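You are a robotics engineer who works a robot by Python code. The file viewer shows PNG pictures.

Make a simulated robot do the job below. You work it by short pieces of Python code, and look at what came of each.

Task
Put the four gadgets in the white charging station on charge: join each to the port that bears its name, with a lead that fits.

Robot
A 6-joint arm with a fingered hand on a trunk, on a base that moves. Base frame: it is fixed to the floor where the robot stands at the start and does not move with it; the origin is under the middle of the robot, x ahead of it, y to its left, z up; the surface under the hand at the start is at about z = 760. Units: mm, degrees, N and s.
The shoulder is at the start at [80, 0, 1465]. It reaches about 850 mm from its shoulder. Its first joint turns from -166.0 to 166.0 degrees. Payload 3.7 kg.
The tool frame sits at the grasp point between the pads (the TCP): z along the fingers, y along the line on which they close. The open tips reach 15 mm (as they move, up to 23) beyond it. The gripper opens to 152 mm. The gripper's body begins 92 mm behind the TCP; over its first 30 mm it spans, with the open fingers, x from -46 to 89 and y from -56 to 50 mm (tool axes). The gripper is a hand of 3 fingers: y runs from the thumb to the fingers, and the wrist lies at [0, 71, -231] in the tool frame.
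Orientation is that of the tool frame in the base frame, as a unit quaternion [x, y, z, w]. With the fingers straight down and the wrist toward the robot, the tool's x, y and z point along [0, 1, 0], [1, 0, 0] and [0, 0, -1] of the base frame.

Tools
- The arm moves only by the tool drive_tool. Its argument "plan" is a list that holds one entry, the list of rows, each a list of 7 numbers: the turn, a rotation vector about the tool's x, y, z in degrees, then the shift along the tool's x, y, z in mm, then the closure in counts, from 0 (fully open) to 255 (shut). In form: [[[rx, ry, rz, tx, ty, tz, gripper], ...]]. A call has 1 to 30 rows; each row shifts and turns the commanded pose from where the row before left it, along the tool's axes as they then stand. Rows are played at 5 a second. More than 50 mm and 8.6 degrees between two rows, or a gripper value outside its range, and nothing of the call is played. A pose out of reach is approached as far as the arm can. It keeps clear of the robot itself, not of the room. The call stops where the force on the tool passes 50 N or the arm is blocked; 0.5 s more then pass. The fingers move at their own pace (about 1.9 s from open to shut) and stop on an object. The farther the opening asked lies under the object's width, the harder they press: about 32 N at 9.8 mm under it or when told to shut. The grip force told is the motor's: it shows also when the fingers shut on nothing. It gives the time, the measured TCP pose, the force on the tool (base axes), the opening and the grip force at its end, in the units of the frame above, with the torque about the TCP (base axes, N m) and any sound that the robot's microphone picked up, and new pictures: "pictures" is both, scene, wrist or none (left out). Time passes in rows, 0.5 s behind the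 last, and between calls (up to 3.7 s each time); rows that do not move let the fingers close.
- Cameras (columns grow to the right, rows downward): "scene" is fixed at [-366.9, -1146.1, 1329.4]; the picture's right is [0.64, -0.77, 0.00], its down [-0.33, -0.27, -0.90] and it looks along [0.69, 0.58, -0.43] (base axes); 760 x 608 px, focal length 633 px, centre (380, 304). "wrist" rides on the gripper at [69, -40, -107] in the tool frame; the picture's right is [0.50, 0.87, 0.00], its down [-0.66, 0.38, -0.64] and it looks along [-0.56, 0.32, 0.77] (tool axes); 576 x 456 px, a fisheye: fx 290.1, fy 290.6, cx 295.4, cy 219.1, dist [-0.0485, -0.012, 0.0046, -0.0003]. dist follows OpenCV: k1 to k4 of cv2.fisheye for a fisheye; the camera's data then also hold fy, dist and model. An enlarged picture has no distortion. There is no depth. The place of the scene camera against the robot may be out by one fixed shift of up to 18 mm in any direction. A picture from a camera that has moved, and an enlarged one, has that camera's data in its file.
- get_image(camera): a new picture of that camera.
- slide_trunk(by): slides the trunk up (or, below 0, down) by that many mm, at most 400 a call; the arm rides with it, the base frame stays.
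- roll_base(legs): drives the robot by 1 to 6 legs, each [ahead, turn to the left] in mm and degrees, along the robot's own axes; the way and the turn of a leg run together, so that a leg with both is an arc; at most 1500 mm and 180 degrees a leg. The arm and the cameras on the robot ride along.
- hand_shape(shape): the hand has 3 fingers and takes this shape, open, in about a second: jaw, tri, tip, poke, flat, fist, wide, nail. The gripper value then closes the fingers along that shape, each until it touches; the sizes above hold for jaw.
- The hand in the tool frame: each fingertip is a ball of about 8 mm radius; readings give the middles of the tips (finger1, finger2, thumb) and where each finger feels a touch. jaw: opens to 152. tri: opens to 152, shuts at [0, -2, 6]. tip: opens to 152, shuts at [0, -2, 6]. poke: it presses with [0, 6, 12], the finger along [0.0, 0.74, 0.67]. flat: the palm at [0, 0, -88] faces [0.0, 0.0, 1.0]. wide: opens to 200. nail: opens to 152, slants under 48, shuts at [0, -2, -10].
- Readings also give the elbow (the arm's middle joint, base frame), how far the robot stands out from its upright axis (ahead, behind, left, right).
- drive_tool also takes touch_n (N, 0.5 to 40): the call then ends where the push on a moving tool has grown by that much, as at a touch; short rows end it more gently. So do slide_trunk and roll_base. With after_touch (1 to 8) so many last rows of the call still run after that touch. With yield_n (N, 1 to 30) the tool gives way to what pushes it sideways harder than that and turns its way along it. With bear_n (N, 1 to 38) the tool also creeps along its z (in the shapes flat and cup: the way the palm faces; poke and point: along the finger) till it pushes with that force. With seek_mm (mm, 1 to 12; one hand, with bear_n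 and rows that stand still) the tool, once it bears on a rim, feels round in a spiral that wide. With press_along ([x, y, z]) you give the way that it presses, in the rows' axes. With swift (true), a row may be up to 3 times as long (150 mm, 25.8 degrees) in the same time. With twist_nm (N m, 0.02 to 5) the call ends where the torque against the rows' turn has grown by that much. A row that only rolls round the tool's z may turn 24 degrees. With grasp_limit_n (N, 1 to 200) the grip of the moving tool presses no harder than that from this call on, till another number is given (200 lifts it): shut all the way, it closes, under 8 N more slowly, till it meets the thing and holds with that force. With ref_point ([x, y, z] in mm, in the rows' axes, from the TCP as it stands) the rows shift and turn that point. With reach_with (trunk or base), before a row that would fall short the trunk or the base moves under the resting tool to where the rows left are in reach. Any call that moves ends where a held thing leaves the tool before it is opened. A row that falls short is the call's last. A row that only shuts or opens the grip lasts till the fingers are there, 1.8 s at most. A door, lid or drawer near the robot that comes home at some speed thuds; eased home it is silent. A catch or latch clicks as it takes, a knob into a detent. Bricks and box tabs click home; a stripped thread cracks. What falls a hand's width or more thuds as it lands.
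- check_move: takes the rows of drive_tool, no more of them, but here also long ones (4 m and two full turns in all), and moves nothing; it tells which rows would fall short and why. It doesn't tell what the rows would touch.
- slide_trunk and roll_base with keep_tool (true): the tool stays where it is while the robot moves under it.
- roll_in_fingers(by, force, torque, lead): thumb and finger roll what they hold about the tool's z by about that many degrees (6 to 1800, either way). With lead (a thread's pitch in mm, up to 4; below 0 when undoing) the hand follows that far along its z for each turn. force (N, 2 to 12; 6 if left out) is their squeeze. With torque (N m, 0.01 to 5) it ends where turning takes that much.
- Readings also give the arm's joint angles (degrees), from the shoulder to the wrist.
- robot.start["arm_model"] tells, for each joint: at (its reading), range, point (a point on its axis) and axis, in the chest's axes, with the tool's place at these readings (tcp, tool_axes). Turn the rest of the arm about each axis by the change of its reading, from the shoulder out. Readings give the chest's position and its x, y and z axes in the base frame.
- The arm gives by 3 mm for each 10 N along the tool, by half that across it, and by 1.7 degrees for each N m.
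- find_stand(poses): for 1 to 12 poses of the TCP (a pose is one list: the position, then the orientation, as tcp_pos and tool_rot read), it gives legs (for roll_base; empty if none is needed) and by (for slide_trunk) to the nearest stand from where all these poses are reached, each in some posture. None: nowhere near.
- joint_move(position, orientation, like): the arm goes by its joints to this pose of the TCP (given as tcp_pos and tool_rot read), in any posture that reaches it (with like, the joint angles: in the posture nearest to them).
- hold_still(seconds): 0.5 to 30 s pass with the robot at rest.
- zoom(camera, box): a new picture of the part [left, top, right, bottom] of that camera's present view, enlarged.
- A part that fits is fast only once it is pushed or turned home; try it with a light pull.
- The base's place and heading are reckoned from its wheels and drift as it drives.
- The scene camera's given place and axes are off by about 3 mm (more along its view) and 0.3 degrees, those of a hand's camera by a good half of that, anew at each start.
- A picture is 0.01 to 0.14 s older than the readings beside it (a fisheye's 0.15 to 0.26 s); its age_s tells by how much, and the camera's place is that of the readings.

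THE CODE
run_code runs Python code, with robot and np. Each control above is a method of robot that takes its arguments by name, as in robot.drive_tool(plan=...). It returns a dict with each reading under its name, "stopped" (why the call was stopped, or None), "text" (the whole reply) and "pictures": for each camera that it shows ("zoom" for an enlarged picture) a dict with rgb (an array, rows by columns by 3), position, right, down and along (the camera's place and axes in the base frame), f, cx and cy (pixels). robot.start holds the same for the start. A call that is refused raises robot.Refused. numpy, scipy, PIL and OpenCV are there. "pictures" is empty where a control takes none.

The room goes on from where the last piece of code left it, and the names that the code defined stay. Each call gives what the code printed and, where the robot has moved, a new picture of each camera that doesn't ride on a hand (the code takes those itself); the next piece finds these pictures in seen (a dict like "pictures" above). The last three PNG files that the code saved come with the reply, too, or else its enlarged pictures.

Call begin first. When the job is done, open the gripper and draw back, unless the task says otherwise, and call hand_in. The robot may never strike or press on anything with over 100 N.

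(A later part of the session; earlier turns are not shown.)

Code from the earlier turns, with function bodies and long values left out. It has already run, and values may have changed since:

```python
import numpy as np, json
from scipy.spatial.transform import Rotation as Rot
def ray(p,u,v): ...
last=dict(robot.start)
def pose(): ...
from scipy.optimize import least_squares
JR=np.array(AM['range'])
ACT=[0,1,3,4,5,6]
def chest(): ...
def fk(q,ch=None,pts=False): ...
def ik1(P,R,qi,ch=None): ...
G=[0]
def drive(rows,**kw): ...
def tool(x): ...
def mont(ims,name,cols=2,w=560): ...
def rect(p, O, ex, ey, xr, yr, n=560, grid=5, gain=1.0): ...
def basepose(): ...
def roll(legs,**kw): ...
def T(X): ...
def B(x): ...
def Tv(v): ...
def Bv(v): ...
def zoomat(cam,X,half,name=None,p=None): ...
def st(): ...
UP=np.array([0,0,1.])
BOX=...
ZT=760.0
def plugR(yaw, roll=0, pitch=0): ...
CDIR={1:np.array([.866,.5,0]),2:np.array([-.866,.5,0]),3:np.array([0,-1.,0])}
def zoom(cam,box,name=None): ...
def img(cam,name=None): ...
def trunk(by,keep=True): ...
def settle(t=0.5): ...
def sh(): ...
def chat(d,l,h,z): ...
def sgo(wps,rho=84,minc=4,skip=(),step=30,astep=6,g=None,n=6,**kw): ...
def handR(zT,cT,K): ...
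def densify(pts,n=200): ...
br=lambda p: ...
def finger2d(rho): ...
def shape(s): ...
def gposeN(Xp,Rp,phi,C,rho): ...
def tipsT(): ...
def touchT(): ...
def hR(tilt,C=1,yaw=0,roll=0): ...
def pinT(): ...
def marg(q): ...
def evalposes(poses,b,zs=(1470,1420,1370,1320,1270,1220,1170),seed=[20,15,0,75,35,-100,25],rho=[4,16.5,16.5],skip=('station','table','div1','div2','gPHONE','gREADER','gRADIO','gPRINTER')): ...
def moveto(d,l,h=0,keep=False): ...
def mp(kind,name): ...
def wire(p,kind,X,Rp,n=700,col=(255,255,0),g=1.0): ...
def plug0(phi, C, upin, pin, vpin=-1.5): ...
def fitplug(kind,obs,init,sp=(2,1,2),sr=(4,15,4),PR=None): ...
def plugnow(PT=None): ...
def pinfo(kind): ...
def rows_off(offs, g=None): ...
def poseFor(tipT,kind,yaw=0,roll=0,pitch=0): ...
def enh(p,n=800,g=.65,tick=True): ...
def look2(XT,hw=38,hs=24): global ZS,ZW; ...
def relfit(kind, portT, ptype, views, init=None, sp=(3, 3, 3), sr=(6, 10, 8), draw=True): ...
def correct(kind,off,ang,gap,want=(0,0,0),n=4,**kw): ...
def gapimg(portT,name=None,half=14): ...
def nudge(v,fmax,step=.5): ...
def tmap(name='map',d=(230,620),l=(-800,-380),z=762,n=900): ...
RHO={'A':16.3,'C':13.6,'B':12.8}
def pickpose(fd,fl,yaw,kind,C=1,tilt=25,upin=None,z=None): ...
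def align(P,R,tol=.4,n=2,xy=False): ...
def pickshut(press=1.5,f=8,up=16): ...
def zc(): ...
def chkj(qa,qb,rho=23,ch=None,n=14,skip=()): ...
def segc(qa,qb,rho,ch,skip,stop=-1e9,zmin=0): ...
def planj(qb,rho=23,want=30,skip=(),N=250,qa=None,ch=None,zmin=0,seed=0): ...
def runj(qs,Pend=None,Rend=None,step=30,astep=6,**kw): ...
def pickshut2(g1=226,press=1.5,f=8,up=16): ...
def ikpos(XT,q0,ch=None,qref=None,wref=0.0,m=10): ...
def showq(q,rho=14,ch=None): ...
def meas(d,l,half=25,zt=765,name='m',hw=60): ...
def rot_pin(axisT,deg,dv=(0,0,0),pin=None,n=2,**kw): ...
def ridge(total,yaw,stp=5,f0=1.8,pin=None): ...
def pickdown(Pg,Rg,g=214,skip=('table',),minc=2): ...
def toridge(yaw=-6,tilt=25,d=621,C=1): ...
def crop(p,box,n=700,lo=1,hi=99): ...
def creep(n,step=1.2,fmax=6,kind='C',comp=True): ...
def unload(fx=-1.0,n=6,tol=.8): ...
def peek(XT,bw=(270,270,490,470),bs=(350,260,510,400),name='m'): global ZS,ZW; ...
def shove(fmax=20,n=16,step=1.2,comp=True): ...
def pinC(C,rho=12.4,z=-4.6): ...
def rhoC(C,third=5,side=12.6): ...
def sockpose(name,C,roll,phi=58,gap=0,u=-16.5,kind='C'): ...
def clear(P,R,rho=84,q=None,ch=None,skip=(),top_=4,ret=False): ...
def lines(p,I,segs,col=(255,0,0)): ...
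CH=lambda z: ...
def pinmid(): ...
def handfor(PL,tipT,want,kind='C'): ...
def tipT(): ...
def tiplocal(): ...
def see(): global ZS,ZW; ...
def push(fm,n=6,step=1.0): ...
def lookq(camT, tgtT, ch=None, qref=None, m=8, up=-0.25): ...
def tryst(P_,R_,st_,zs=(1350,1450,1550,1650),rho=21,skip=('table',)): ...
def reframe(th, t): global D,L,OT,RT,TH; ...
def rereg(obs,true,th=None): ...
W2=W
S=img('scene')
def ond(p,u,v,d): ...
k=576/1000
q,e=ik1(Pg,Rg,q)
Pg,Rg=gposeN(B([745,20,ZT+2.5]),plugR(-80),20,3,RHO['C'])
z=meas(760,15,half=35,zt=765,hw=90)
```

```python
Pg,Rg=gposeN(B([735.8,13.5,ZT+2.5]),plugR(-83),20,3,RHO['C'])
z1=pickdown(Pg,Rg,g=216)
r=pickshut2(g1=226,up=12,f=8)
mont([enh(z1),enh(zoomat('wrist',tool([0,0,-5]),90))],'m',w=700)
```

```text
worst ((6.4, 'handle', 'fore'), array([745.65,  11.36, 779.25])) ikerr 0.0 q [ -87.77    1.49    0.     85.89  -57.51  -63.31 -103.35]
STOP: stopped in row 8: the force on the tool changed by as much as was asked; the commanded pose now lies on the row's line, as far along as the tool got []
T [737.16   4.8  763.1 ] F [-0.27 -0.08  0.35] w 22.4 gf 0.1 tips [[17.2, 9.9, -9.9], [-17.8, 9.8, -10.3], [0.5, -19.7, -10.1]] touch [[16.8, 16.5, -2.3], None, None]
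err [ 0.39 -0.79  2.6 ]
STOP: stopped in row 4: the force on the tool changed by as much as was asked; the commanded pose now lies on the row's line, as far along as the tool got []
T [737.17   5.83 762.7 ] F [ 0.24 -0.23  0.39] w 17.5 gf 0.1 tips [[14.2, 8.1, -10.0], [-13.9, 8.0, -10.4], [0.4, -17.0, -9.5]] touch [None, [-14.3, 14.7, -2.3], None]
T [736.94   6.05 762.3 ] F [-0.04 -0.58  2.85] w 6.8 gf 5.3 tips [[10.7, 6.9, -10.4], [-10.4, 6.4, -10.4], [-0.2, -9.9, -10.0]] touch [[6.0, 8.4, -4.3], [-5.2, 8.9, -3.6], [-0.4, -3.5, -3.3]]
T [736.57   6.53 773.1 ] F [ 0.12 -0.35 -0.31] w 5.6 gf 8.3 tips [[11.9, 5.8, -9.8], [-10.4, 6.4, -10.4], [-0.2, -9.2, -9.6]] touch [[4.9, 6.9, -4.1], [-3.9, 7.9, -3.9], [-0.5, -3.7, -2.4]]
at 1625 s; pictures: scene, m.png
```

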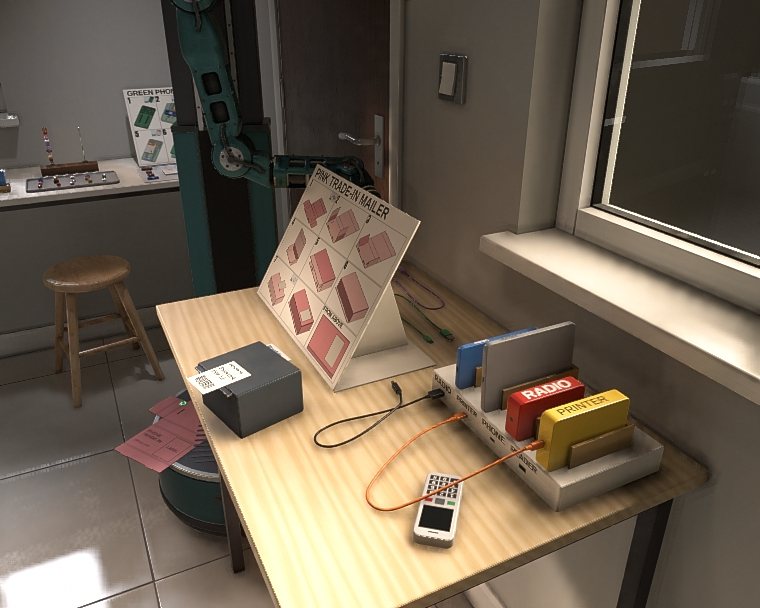

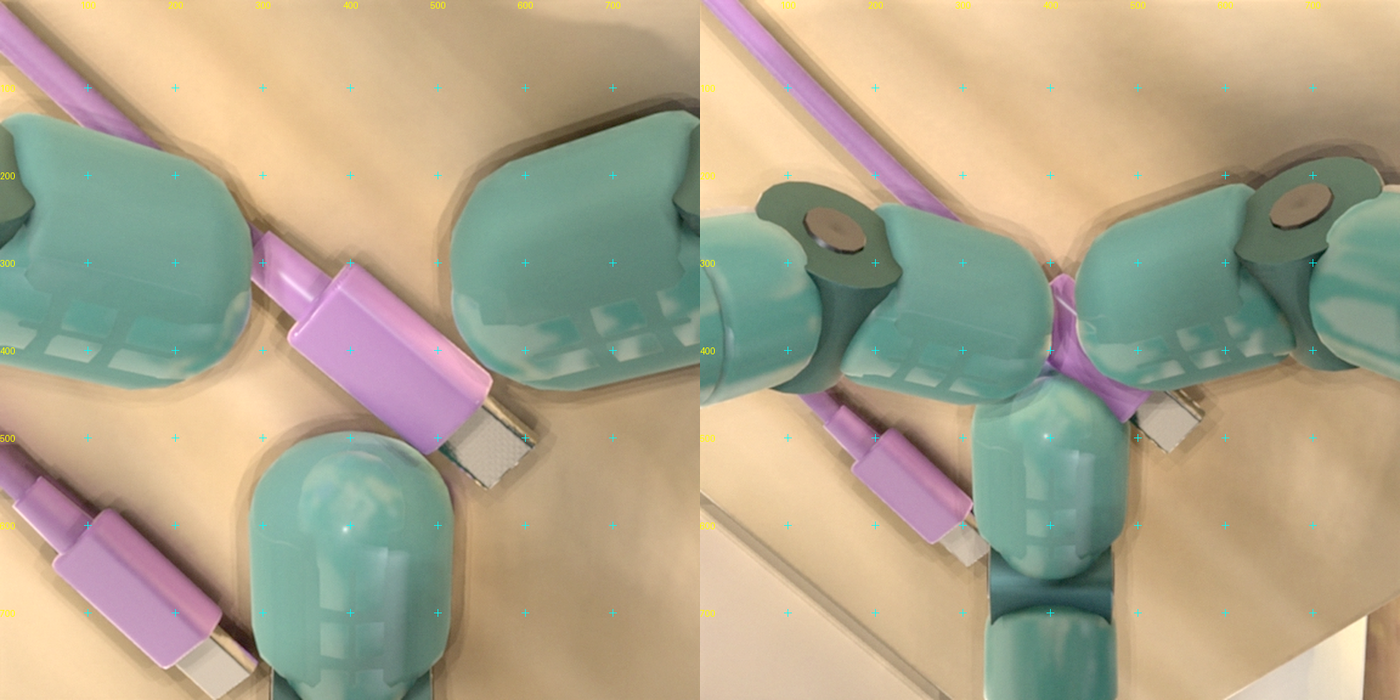

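```python
RH=rhoC(3,10,12.6)
P,R=pose();P1=P+Bv([-14,-50,14])
sgo((P1,R),rho=RH,step=10,touch_n=4)
for dz in (100,200,300):
    q=np.array(last['joint angles']);c=chest();print(clear(P1+UP*dz,R,RH,q,(c[0]+UP*dz,c[1]))[:2])
trunk(300,keep=False);settle();sh();st()
enh(img('wrist'),800).save('zw.png')
```

```text
worst ((14.1, 'table', 'f1.0.0.0'), array([734.24,  -1.81, 775.43])) ikerr 0.0 q [ -78.56    2.84    0.     86.98  -53.84  -57.17 -111.32]
[(33.2, 'sign', 'cam'), (34.4, 'handle', 'fore')]
[(40.0, 'wall', 'f2.1.1.0'), (55.5, 'sign', 'f1.1.1.0')]
[(40.0, 'wall', 'f2.1.1.0'), (49.0, 'switch', 'palm')]
trunk None 1477.7
T [723.48 -44.32 912.3 ] F [ 0.1  -0.05 -0.13] w 5.6 gf 8.0 tips [[11.9, 5.8, -9.8], [-10.4, 6.4, -10.4], [-0.2, -9.2, -9.6]] touch [[5.9, 7.3, -4.2], [-4.6, 6.9, -4.1], [1.5, -3.3, -2.8]]
T [723.48 -44.32 912.3 ] zdir [ 0.04 -0.34 -0.94] ydir [-0.11  0.93 -0.34] F [0.33 0.86 0.  ] w 5.6 gf 8.0 q [-78.5, 3.1, 0.0, 86.7, -53.9, -57.0, -111.4]
at 1631 s; pictures: scene, zw.png
```

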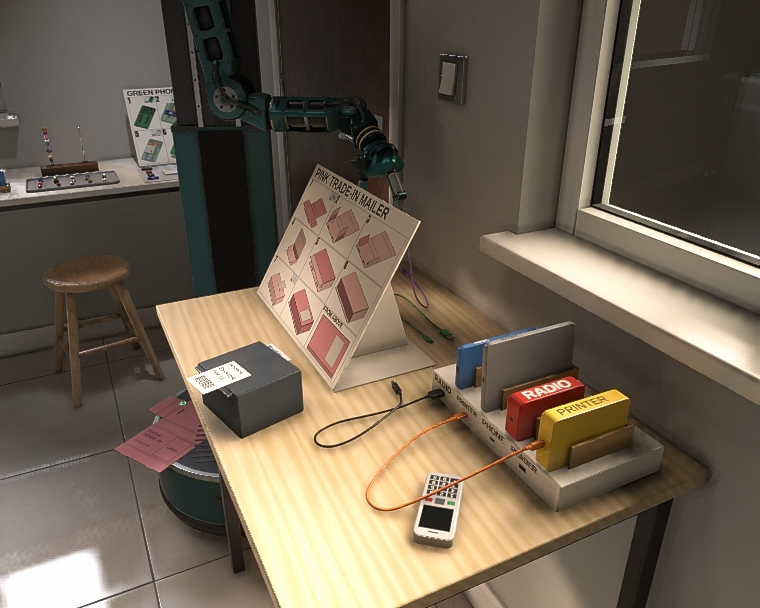

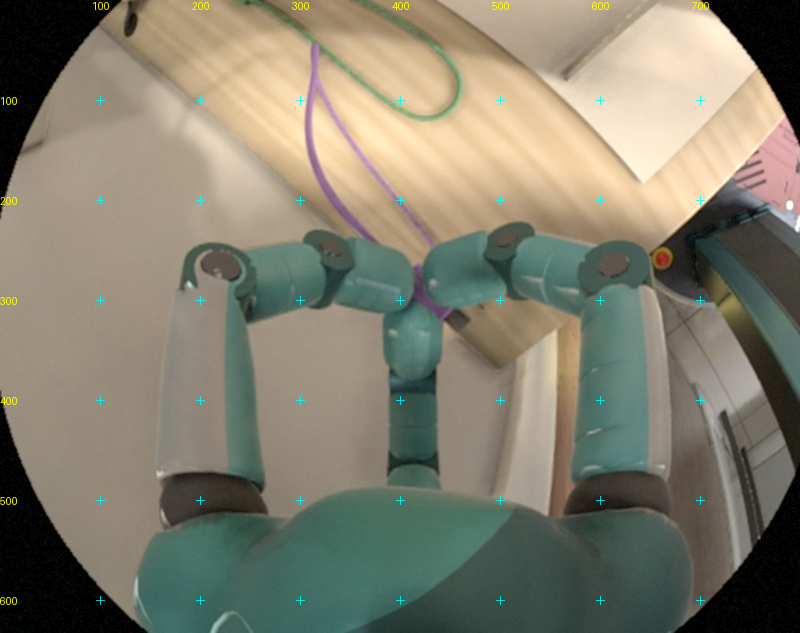

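```python
def chain(pts,q=None,ch=None,qref=None,wref=0.0,m=5,rho=None):
    q=np.array(last['joint angles']) if q is None else q;out=[]
    for p in pts:
        q,e=ikpos(p,q,ch,qref=qref,wref=wref,m=m);out.append(q);P,R=fk(q,ch)
        print(np.round(q),'T',np.round(T(P)),'z',Tv(R[:,2]),'c3',Tv(R@CDIR[3]),clear(P,R,rho or RH,q,ch)[:2])
    return out
qs=chain([(720,-42,980),(718,-40,1050),(715,-35,1120),(712,-30,1190),(708,-20,1255)],qref=[-80,5,0,135,-75,-100,-110],wref=np.array([.03,.01,.02,.05,.05,.05]))
```

```text
[ -85.    7.    0.   94.  -63.  -77. -110.] T [720. -42. 980.] z [-0.08 -0.44 -0.9 ] c3 [-0.07 -0.89  0.44] [(24.1, 'door', 'fore'), (28.0, 'wall', 'fore')]
[ -88.    9.    0.  103.  -69.  -89. -110.] T [ 718.  -40. 1050.] z [-0.08 -0.51 -0.86] c3 [-0.25 -0.82  0.51] [(11.9, 'door', 'fore'), (19.7, 'wall', 'fore')]
[ -90.   11.    0.  115.  -74.  -96. -111.] T [ 715.  -35. 1120.] z [-0.01 -0.58 -0.82] c3 [-0.41 -0.74  0.53] [(19.7, 'door', 'fore'), (33.3, 'wall', 'fore')]
[ -91.   12.    0.  127.  -78. -100. -112.] T [ 712.  -30. 1190.] z [ 0.12 -0.65 -0.75] c3 [-0.56 -0.67  0.49] [(43.3, 'door', 'fore'), (44.0, 'wall', 'f2.1.1.0')]
[ -93.   14.    0.  140.  -79. -100. -112.] T [ 708.  -20. 1255.] z [ 0.29 -0.71 -0.65] c3 [-0.67 -0.63  0.39] [(59.6, 'wall', 'f2.1.1.0'), (78.1, 'door', 'fore')]
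at 1631 s; pictures: none, as the robot has not moved
```

```python
def ikw(XT,WT,q0,ch=None,ww=(.3,.05,0),m=5):
    X=B(XT);lo,hi=JR[ACT,0]+m,JR[ACT,1]-m
    def f(x):
        q=np.zeros(7);q[ACT]=x;p,r,J=fk(q,ch,pts=True);return np.r_[p-X,(T(J[4])-WT)*ww,(x-q0[ACT])*.1]
    s=least_squares(f,np.clip(q0[ACT],lo+.01,hi-.01),bounds=(lo,hi));q=np.zeros(7);q[ACT]=s.x;return q
q=np.array(last['joint angles']);qs=[]
for p in [(720,-42,980),(718,-40,1050),(715,-35,1120),(712,-30,1190),(708,-20,1255)]:
    q=ikw(p,[700,110,0],q);qs.append(q);P,R=fk(q);print(np.round(q),'T',np.round(T(P)),'z',Tv(R[:,2]),'c3',Tv(R@CDIR[3]),clear(P,R,RH,q)[:2])
```

```text
[ -81.    1.    0.  102.  -55.  -65. -115.] T [720. -42. 980.] z [ 0.08 -0.42 -0.9 ] c3 [ 0.04 -0.9   0.42] [(41.9, 'wall', 'f2.1.1.0'), (55.0, 'sign', 'f1.1.1.0')]
[ -82.    2.    0.  114.  -55.  -77. -119.] T [ 718.  -40. 1050.] z [ 0.11 -0.45 -0.89] c3 [-0.09 -0.89  0.44] [(42.2, 'wall', 'f2.1.1.0'), (67.1, 'door', 'fore')]
[ -83.    7.    0.  125.  -56.  -90. -123.] T [ 715.  -35. 1120.] z [ 0.14 -0.45 -0.88] c3 [-0.23 -0.88  0.41] [(44.0, 'wall', 'f2.1.1.0'), (63.7, 'switch', 'f2.1.0.3')]
[ -83.   17.    0.  133.  -60. -103. -129.] T [ 712.  -30. 1190.] z [ 0.17 -0.44 -0.88] c3 [-0.39 -0.85  0.35] [(47.1, 'wall', 'f2.1.1.0'), (64.9, 'switch', 'f2.1.0.7')]
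[ -86.   26.    0.  138.  -69. -110. -140.] T [ 708.  -20. 1255.] z [ 0.17 -0.48 -0.86] c3 [-0.45 -0.82  0.37] [(50.8, 'wall', 'f2.1.1.0'), (67.4, 'door', 'fore')]
at 1631 s; pictures: none, as the robot has not moved
```

```python
runj(qs,step=12,astep=3);settle();sh()
q=np.array(last['joint angles']);q2=[]
for p in [(690,50,1262),(660,115,1265)]:
    q=ikw(p,[640,250,0],q,ww=(.05,.02,0));q2.append(q);P,R=fk(q);print(np.round(q),'T',np.round(T(P)),'z',Tv(R[:,2]),clear(P,R,RH,q)[:2])
enh(zoom('scene',[280,0,520,400]),600).save('m.png')
```

```text
T [ 708.13  -20.56 1255.4 ] F [ 0.2  -0.31 -0.02] w 5.7 gf 7.6 tips [[11.9, 5.8, -9.8], [-10.4, 6.4, -10.4], [-0.2, -9.2, -9.6]] touch [[4.8, 7.3, -6.3], [-3.6, 7.0, -5.4], [-0.3, -3.3, -2.3]]
[-102.   24.    0.  142.  -88. -110. -150.] T [ 690.   50. 1262.] z [ 0.05 -0.53 -0.85] [(61.3, 'door', 'f2.1.1.0'), (62.8, 'wall', 'f2.1.1.0')]
[-120.   19.    0.  142. -106. -108. -159.] T [ 660.  115. 1265.] z [-0.1  -0.62 -0.78] [(70.8, 'door', 'fore'), (98.3, 'wall', 'f2.1.1.0')]
at 1640 s; pictures: scene, m.png
```

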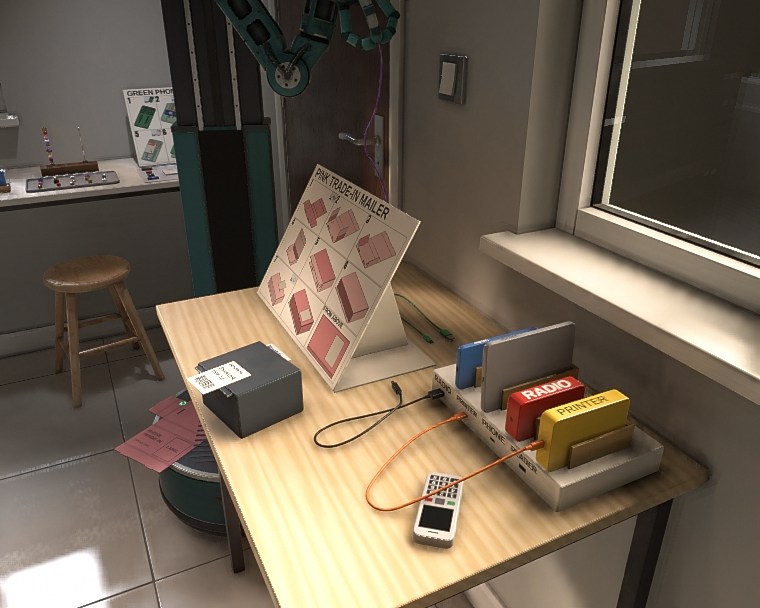

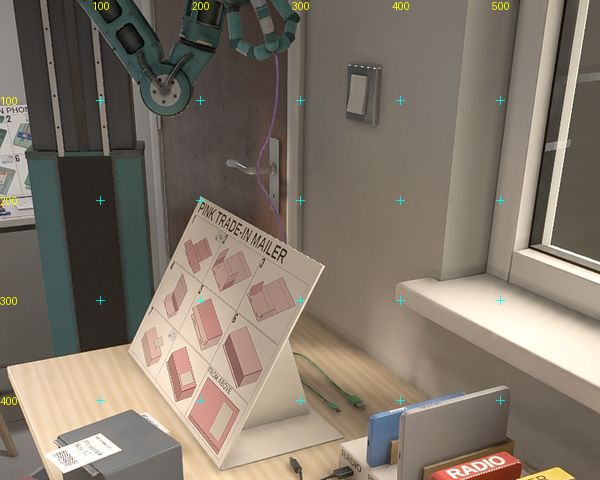

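```python
drive([[0,0,0,0,0,0,255]],grasp_limit_n=10)
runj(q2,step=12,astep=3);settle();sh()
roll([[-110,0]]);st()
roll([[0,-82]]);st();sh();print(last['stands out'])
```

```text
T [ 661.04  115.52 1263.8 ] F [ 0.23  0.24 -0.24] w 5.6 gf 10.1 tips [[11.9, 5.8, -9.8], [-10.4, 6.4, -10.4], [-0.2, -9.2, -9.6]] touch [[4.6, 6.9, -5.5], [-3.7, 7.0, -4.9], [0.2, -3.3, -2.1]]
roll None [ 504.6   444.62 -110.3 ]
T [ 699.74  219.32 1263.6 ] zdir [-0.1  -0.62 -0.78] ydir [ 0.18  0.76 -0.63] F [-0.23  0.22  0.7 ] w 5.6 gf 10.2 q [-120.2, 18.2, 0.0, 141.5, -106.4, -107.8, -158.1]
roll None [505.8  447.66 166.3 ]
T [ 302.75  226.7  1262.9 ] zdir [-0.63  0.03 -0.78] ydir [ 0.77 -0.09 -0.63] F [ 0.9  -0.19  0.  ] w 5.6 gf 10.3 q [-120.2, 18.1, 0.0, 141.5, -106.5, -107.9, -158.1]
T [ 302.75  226.7  1262.9 ] F [ 0.9  -0.19  0.  ] w 5.6 gf 10.3 tips [[11.9, 5.8, -9.8], [-10.4, 6.4, -10.4], [-0.2, -9.2, -9.6]] touch [[4.8, 6.7, -5.1], [-5.1, 7.2, -5.4], [0.2, -3.9, -2.4]]
[268.0, 268.0, 319.0, 304.0]
at 1654 s; pictures: scene
```

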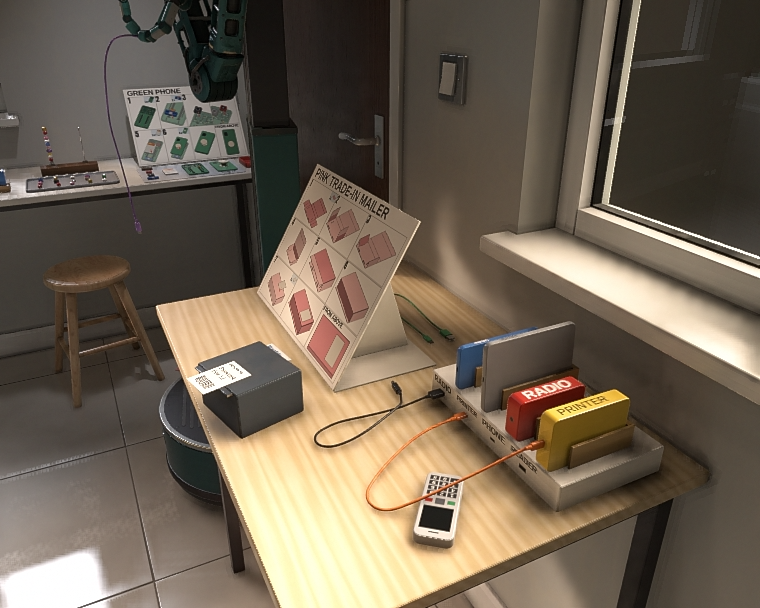

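```python
roll([[670,0]]);roll([[0,90-basepose()[2]]])
W=img('wrist');enh(W,900).save('zw.png');st()
I=rect(W,B([0,0,0]),-L,D,(-1500,300),(-1200,600),n=900,grid=100);I.save('m.png')
```

```text
roll None [-153.63  612.47  165.5 ]
roll None [-154.73  609.03   89.7 ]
T [-413.58  754.54 1263.9 ] zdir [-0.11  0.62 -0.78] ydir [ 0.09 -0.77 -0.63] F [-0.09 -0.05  0.  ] w 5.7 gf 10.2 q [-120.3, 18.0, 0.0, 141.5, -106.4, -107.9, -158.0]
at 1667 s; pictures: scene, zw.png, m.png
```

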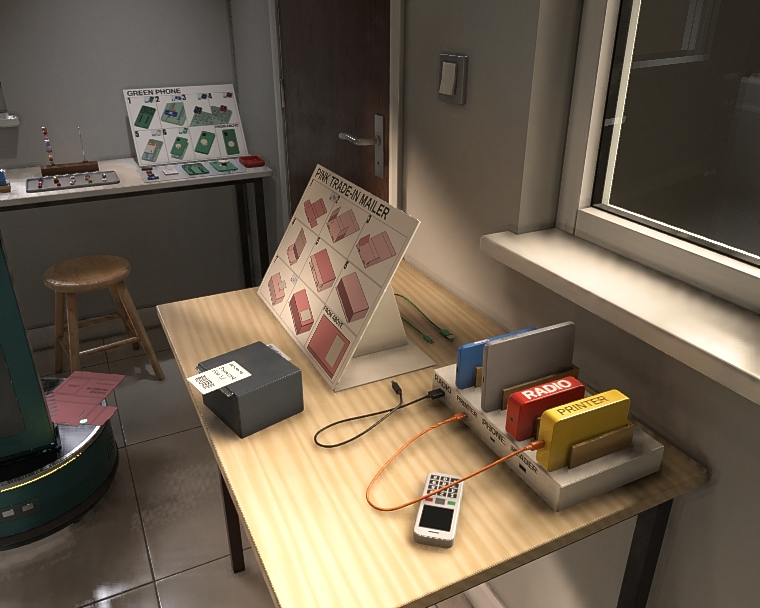

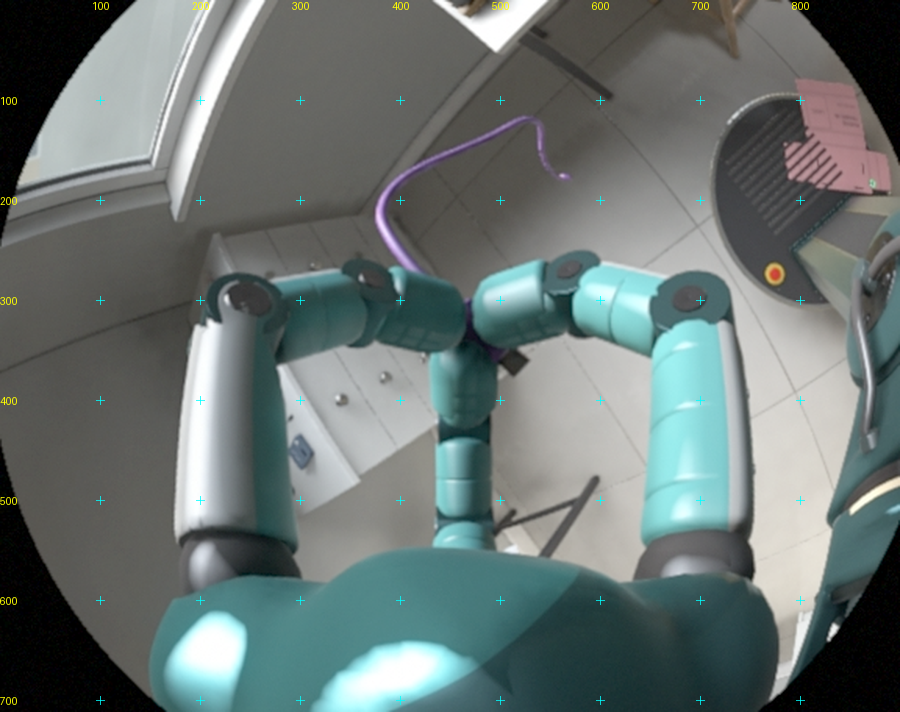

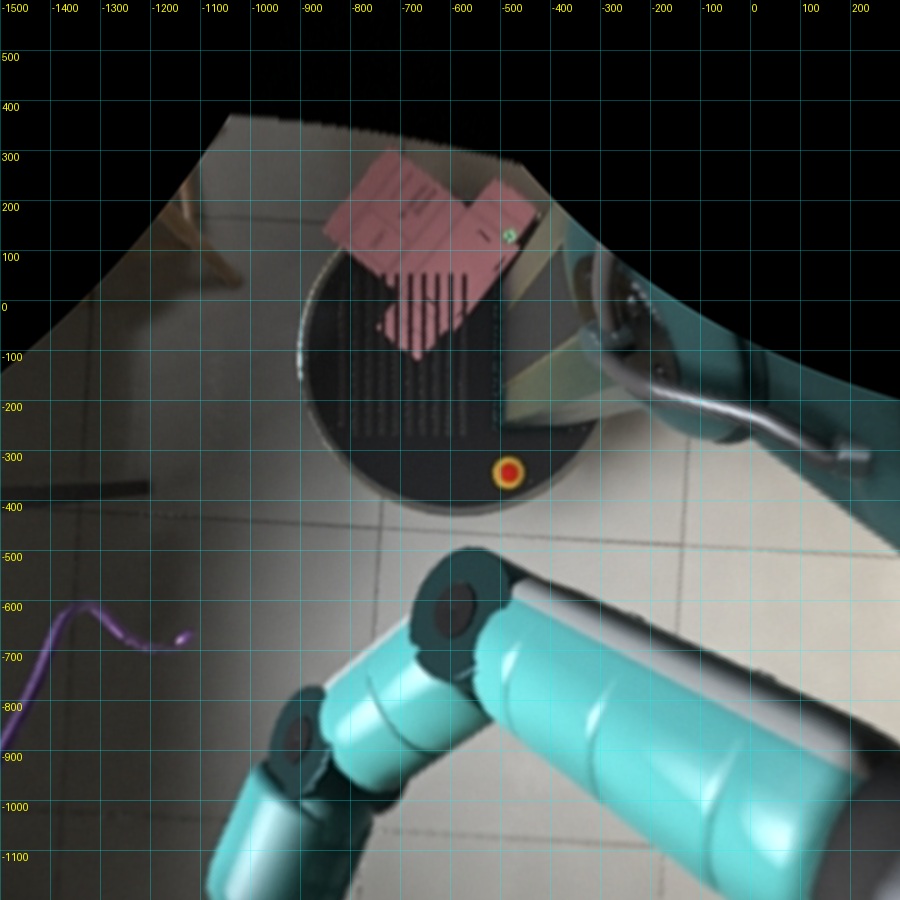

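```python
rereg([(-463,742),(-490,142),(-436,1342)],[(-465,700),(-465,100),(-465,1300)])
roll([[0,90-basepose()[2]]]);roll([[-(basepose()[1]+390),0]]);roll([[0,-10-basepose()[2]]])
W=img('wrist');enh(W,900).save('zw.png');st()
I=rect(W,B([0,0,0]),-L,D,(-800,1000),(-900,900),n=900,grid=100);I.save('m.png')
```

```text
th 2.58 res [[0.0, 0.0], [0.0, -0.6], [0.0, 0.6]]
base now [-151.1  581.    92.3]
roll None [-152.45  579.84   90.17]
roll None [-156.03 -401.66   88.67]
roll None [-157.9  -400.1   -11.53]
T [  39.49 -172.45 1263.4 ] zdir [ 0.63 -0.01 -0.78] ydir [-0.78  0.07 -0.63] F [ 0.81 -0.57 -0.4 ] w 5.6 gf 10.0 q [-120.2, 18.0, 0.0, 141.5, -106.4, -107.9, -157.9]
at 1683 s; pictures: scene, zw.png, m.png
```

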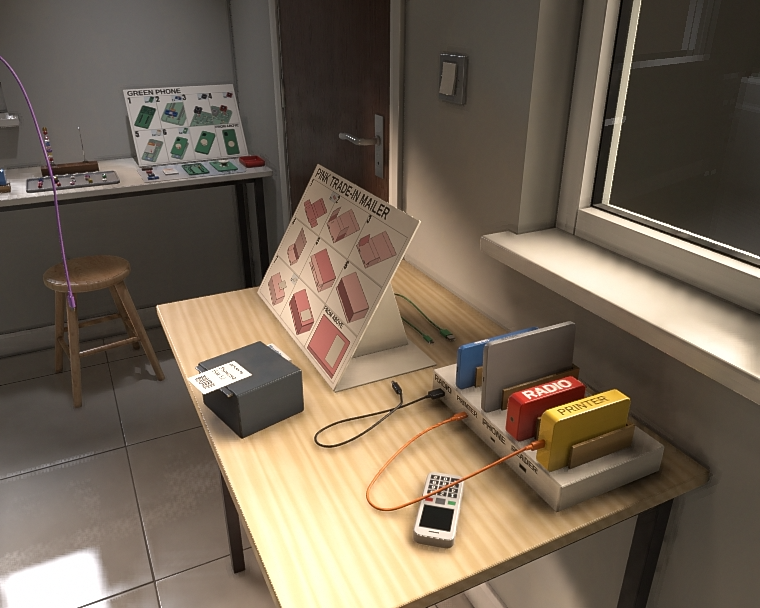

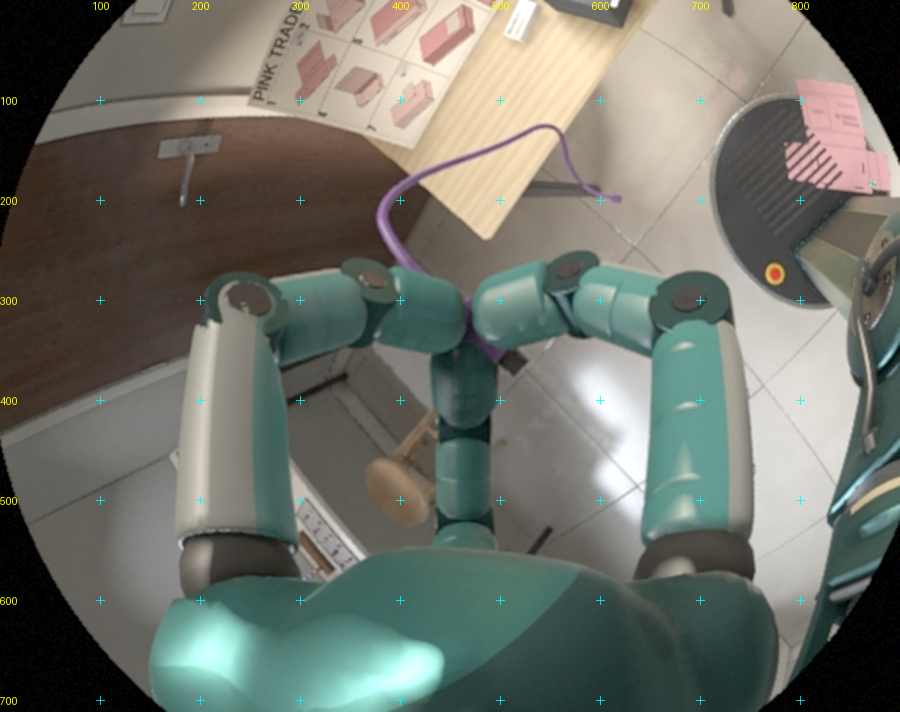

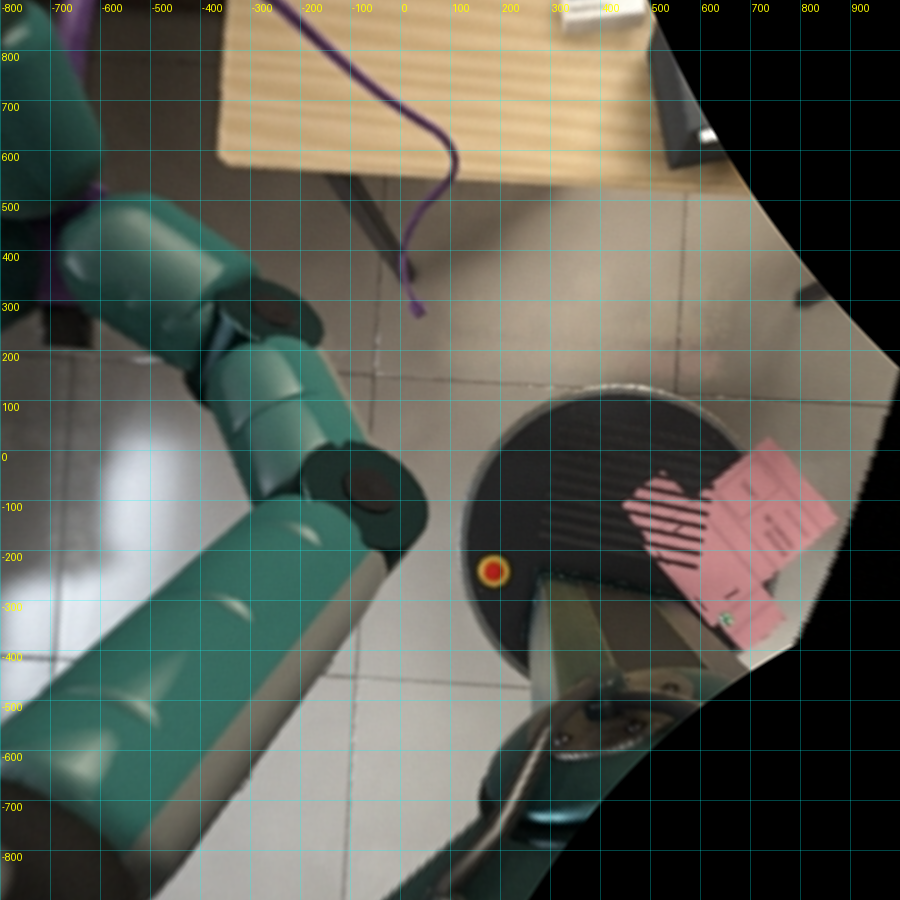

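```python
rereg([(151,52),(113,-553),(-453,88)],[(135,100),(135,-500),(-465,100)])
d0,l0,h0=basepose();a=np.degrees(np.arctan2(-462-l0,95-d0));print(a,np.hypot(-462-l0,95-d0))
roll([[0,a-h0]]);roll([[np.hypot(-462-l0,95-d0)-40,0]])
W=img('wrist');enh(W,900).save('zw.png');st()
I=rect(W,B([0,0,0]),-L,D,(-200,1000),(-600,600),n=900,grid=100);I.save('m.png')
```

```text
th 3.53 res [[1.9, 2.5], [1.2, -3.7], [-3.2, 1.2]]
base now [-143.6 -367.8   -8. ]
-21.55181644831261 256.4936495297526
roll None [-138.85 -365.63  -21.9 ]
roll None [  65.49 -450.88  -22.2 ]
T [ 296.11 -261.9  1264.5 ] zdir [ 0.62 -0.13 -0.78] ydir [-0.75  0.21 -0.63] F [ 0.4  -0.58 -1.2 ] w 5.6 gf 9.9 q [-120.2, 17.9, 0.0, 141.5, -106.3, -107.9, -157.9]
at 1690 s; pictures: scene, zw.png, m.png
```

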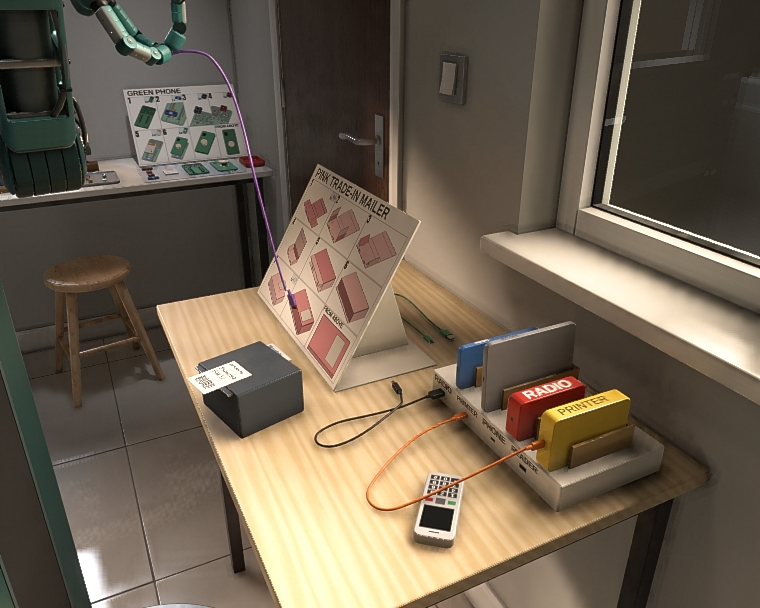

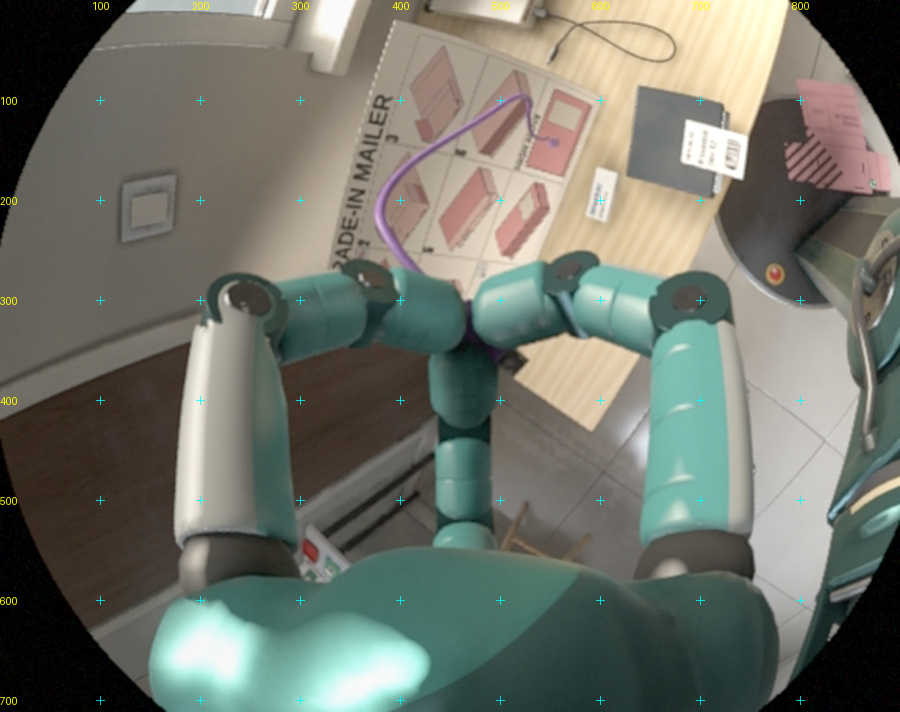

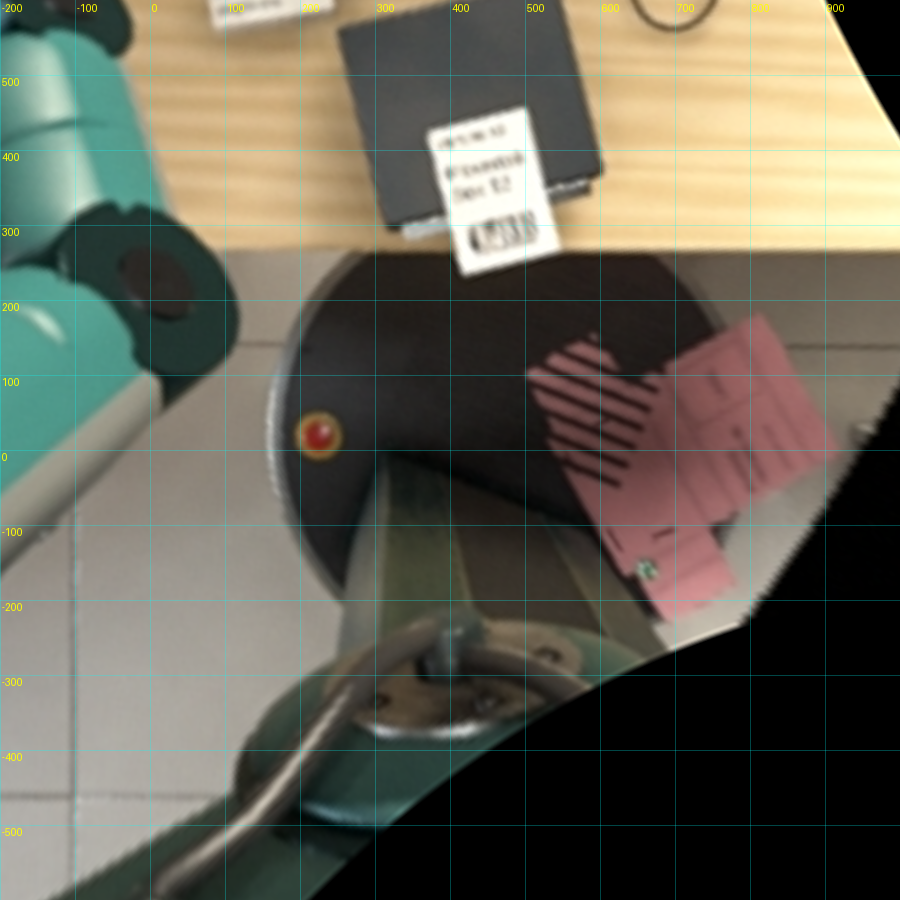

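```python
q=np.array(last['joint angles']);q1=q.copy();q1[0]=-60;showq(q1)
q1b=q.copy();q1b[0]=-40;showq(q1b)
runj([q1],step=12,astep=3)
roll([[36,0]]);roll([[0,-12-basepose()[2]]]);settle();st();sh()
W=img('wrist');enh(W,900).save('zw.png')
I=rect(W,B([0,0,762]),-L,D,(350,820),(220,680),n=900,grid=50);I.save('m.png')
```

```text
[ -60.   18.    0.  142. -106. -108. -158.] T [ 405. -508. 1262.] z [ 0.2  -0.6  -0.78] c1 [-0.93  0.14 -0.34] [(265.8, 'label', 'upper')]
[ -40.   18.    0.  142. -106. -108. -158.] T [ 379. -598. 1262.] z [-0.02 -0.63 -0.78] c1 [-0.83  0.45 -0.34] [(266.1, 'label', 'upper')]
roll None [  94.85 -458.12  -22.3 ]
roll None [  99.19 -462.66  -11.9 ]
T [ 444.5  -457.31 1259.2 ] zdir [ 0.3  -0.55 -0.78] ydir [-0.33  0.71 -0.62] F [ 0.2  -0.47  0.7 ] w 5.7 gf 10.2 q [-59.9, 17.7, 0.0, 141.2, -105.7, -108.2, -157.5]
T [ 444.5  -457.31 1259.2 ] F [0.01 0.04 0.01] w 5.7 gf 10.2 tips [[11.9, 5.8, -9.8], [-10.2, 5.6, -9.7], [-0.2, -9.6, -11.0]] touch [[3.9, 6.4, -5.7], [-5.2, 6.3, -4.9], [0.3, -3.9, -3.3]]
at 1707 s; pictures: scene, zw.png, m.png
```

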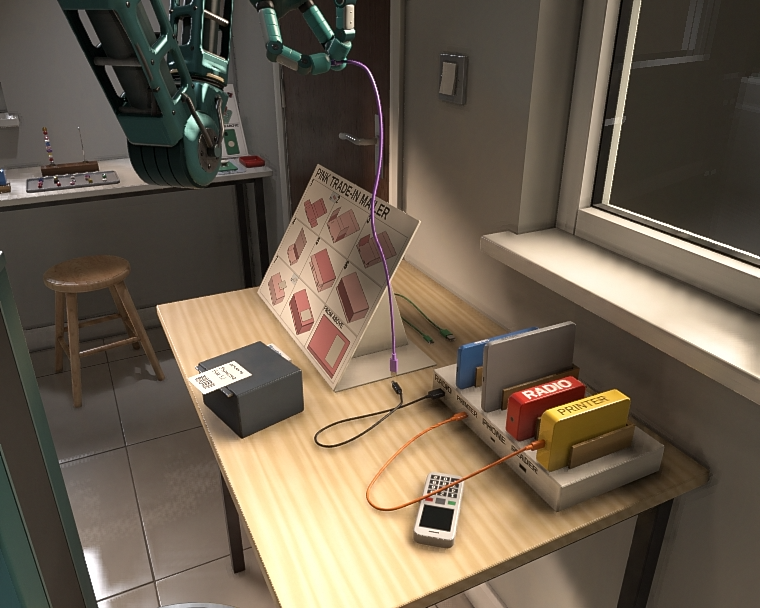

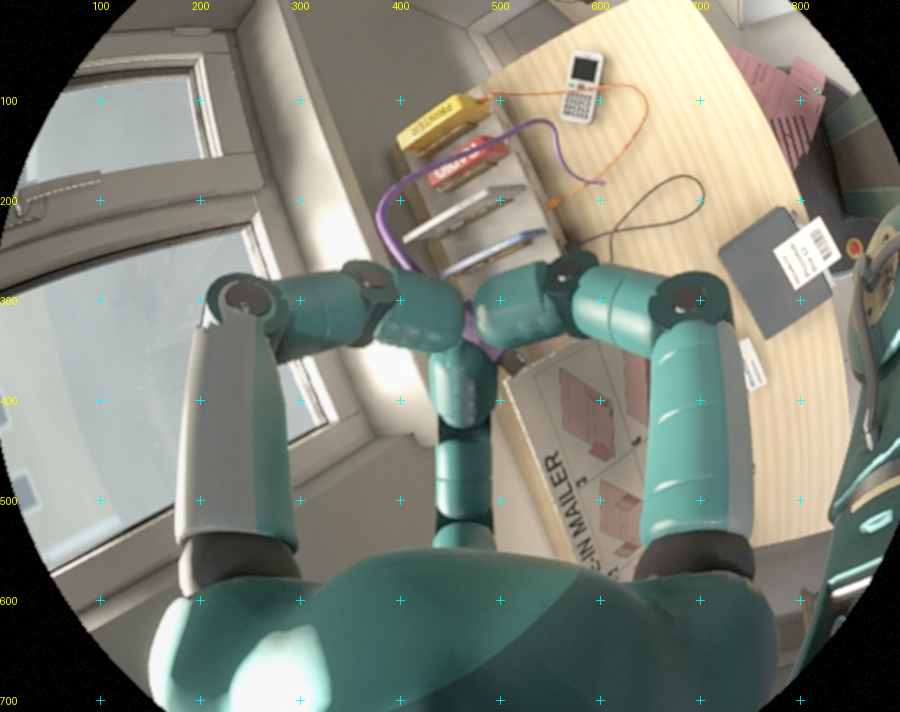

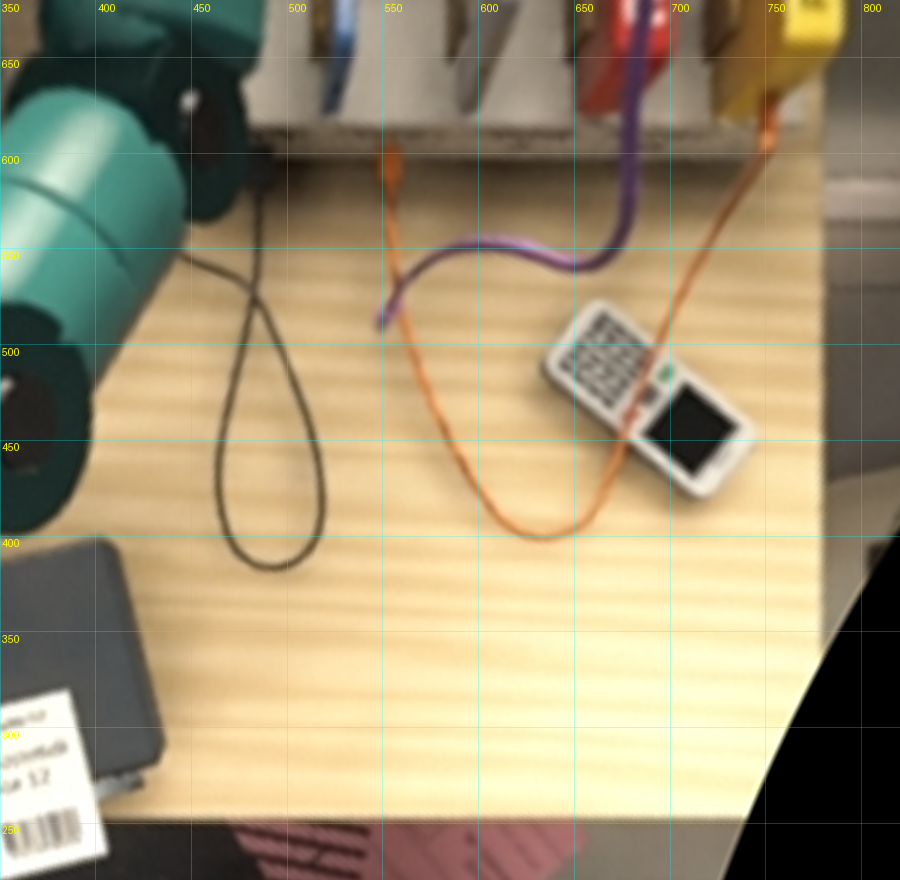

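```python
reframe(0,[-9,-5])
def iks(XT,R,q0,ch=None,wr=.15,m=5,loc=(0,0,0)):
    X=B(XT);lo,hi=JR[ACT,0]+m,JR[ACT,1]-m
    def f(x):
        q=np.zeros(7);q[ACT]=x;p,r=fk(q,ch);return np.r_[p+r@np.array(loc,float)-X,np.degrees(Rot.from_matrix(R.T@r).as_rotvec())*wr,(x-q0[ACT])*.03]
    s=least_squares(f,np.clip(q0[ACT],lo+.01,hi-.01),bounds=(lo,hi));q=np.zeros(7);q[ACT]=s.x;return q
Pl,Rl=gposeN(B([305,-520,ZT+2.5]),plugR(-90),20,3,RHO['C'])
q=np.array(last['joint angles']);QS=[]
for p in [(410,-470,1245),(370,-480,1215),(365,-490,1160),(350,-500,1090),(335,-510,1000),(320,-520,900),(308,-525,820),T(Pl+UP*12)]:
    q=iks(p,Rl,q);QS.append(q);P,R=fk(q);print(np.round(q),'T',np.round(T(P)),'z',Tv(R[:,2]),'c3',Tv(R@CDIR[3]),clear(P,R,RH,q)[:1])
def freeplug(color=None):
    pass
print(T(last['chest position']))
```

```text
base now [  90.2 -467.7  -11.9]
[ -64.   11.    0.  142. -112. -110. -151.] T [ 410. -470. 1245.] z [ 0.32 -0.58 -0.75] c3 [ 0.25 -0.71  0.66] [(253.9, 'label', 'upper')]
[ -76.   -3.    0.  142. -113. -110. -151.] T [ 371. -480. 1215.] z [ 0.35 -0.68 -0.64] c3 [ 0.46 -0.47  0.75] [(247.7, 'label', 'upper')]
[ -79.  -15.    0.  142.  -98. -110. -146.] T [ 366. -490. 1160.] z [ 0.37 -0.63 -0.68] c3 [ 0.69 -0.31  0.66] [(260.3, 'sign', 'f2.1.0.7')]
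[ -72.  -23.    0.  142.  -78. -110. -131.] T [ 351. -500. 1089.] z [ 0.25 -0.49 -0.84] c3 [ 0.77 -0.42  0.48] [(244.5, 'disp', 'f2.0.1.0')]
[ -41.  -26.    0.  137.  -52. -110.  -90.] T [ 335. -510. 1000.] z [ 0.15 -0.1  -0.98] c3 [ 0.21 -0.97  0.13] [(175.1, 'disp', 'f1.0.0.0')]
[ -43.  -22.    0.  110.  -50. -110.  -71.] T [ 320. -520.  900.] z [ 0.03 -0.23 -0.97] c3 [ 0.06 -0.97  0.23] [(85.9, 'disp', 'f2.0.1.0')]
[ -46.  -16.    0.   85.  -47. -105.  -54.] T [ 308. -525.  820.] z [-0.01 -0.32 -0.95] c3 [ 0.01 -0.95  0.32] [(33.1, 'disp', 'f2.1.1.0')]
[-47. -11.   0.  68. -45. -98. -44.] T [ 305. -528.  773.] z [-0.   -0.33 -0.95] c3 [ 0.   -0.95  0.33] [(11.4, 'table', 'f2.0.0.0')]
[  87.3  -467.34 1480.5 ]
at 1707 s; pictures: none, as the robot has not moved
```

```python
q=np.array(last['joint angles']);qa=iks((375,-490,1235),Rl,q);showq(qa)
runj([qa],step=10,astep=2);settle(2)
def purp(p,lo=(0,0)):
    a=p['rgb'].astype(int);r,g,b=a[...,0],a[...,1],a[...,2];return (b>g+18)&(r>g+10)&(b>r-25)
W=img('wrist');S=img('scene');mont([enh(W),enh(zoom('scene',[200,200,560,488]))],'m',w=750);st()
```

```text
[ -69.    4.    0.  142. -117. -110. -154.] T [ 375. -490. 1235.] z [ 0.26 -0.69 -0.67] c1 [-0.95 -0.06 -0.31] [(245.1, 'label', 'upper')]
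T [ 376.37 -489.98 1235.7 ] zdir [ 0.26 -0.69 -0.68] ydir [-0.32  0.6  -0.73] F [-0.23  0.69 -0.2 ] w 5.7 gf 10.4 q [-68.4, 4.0, 0.0, 142.4, -116.9, -109.8, -154.5]
at 1712 s; pictures: scene, m.png
```

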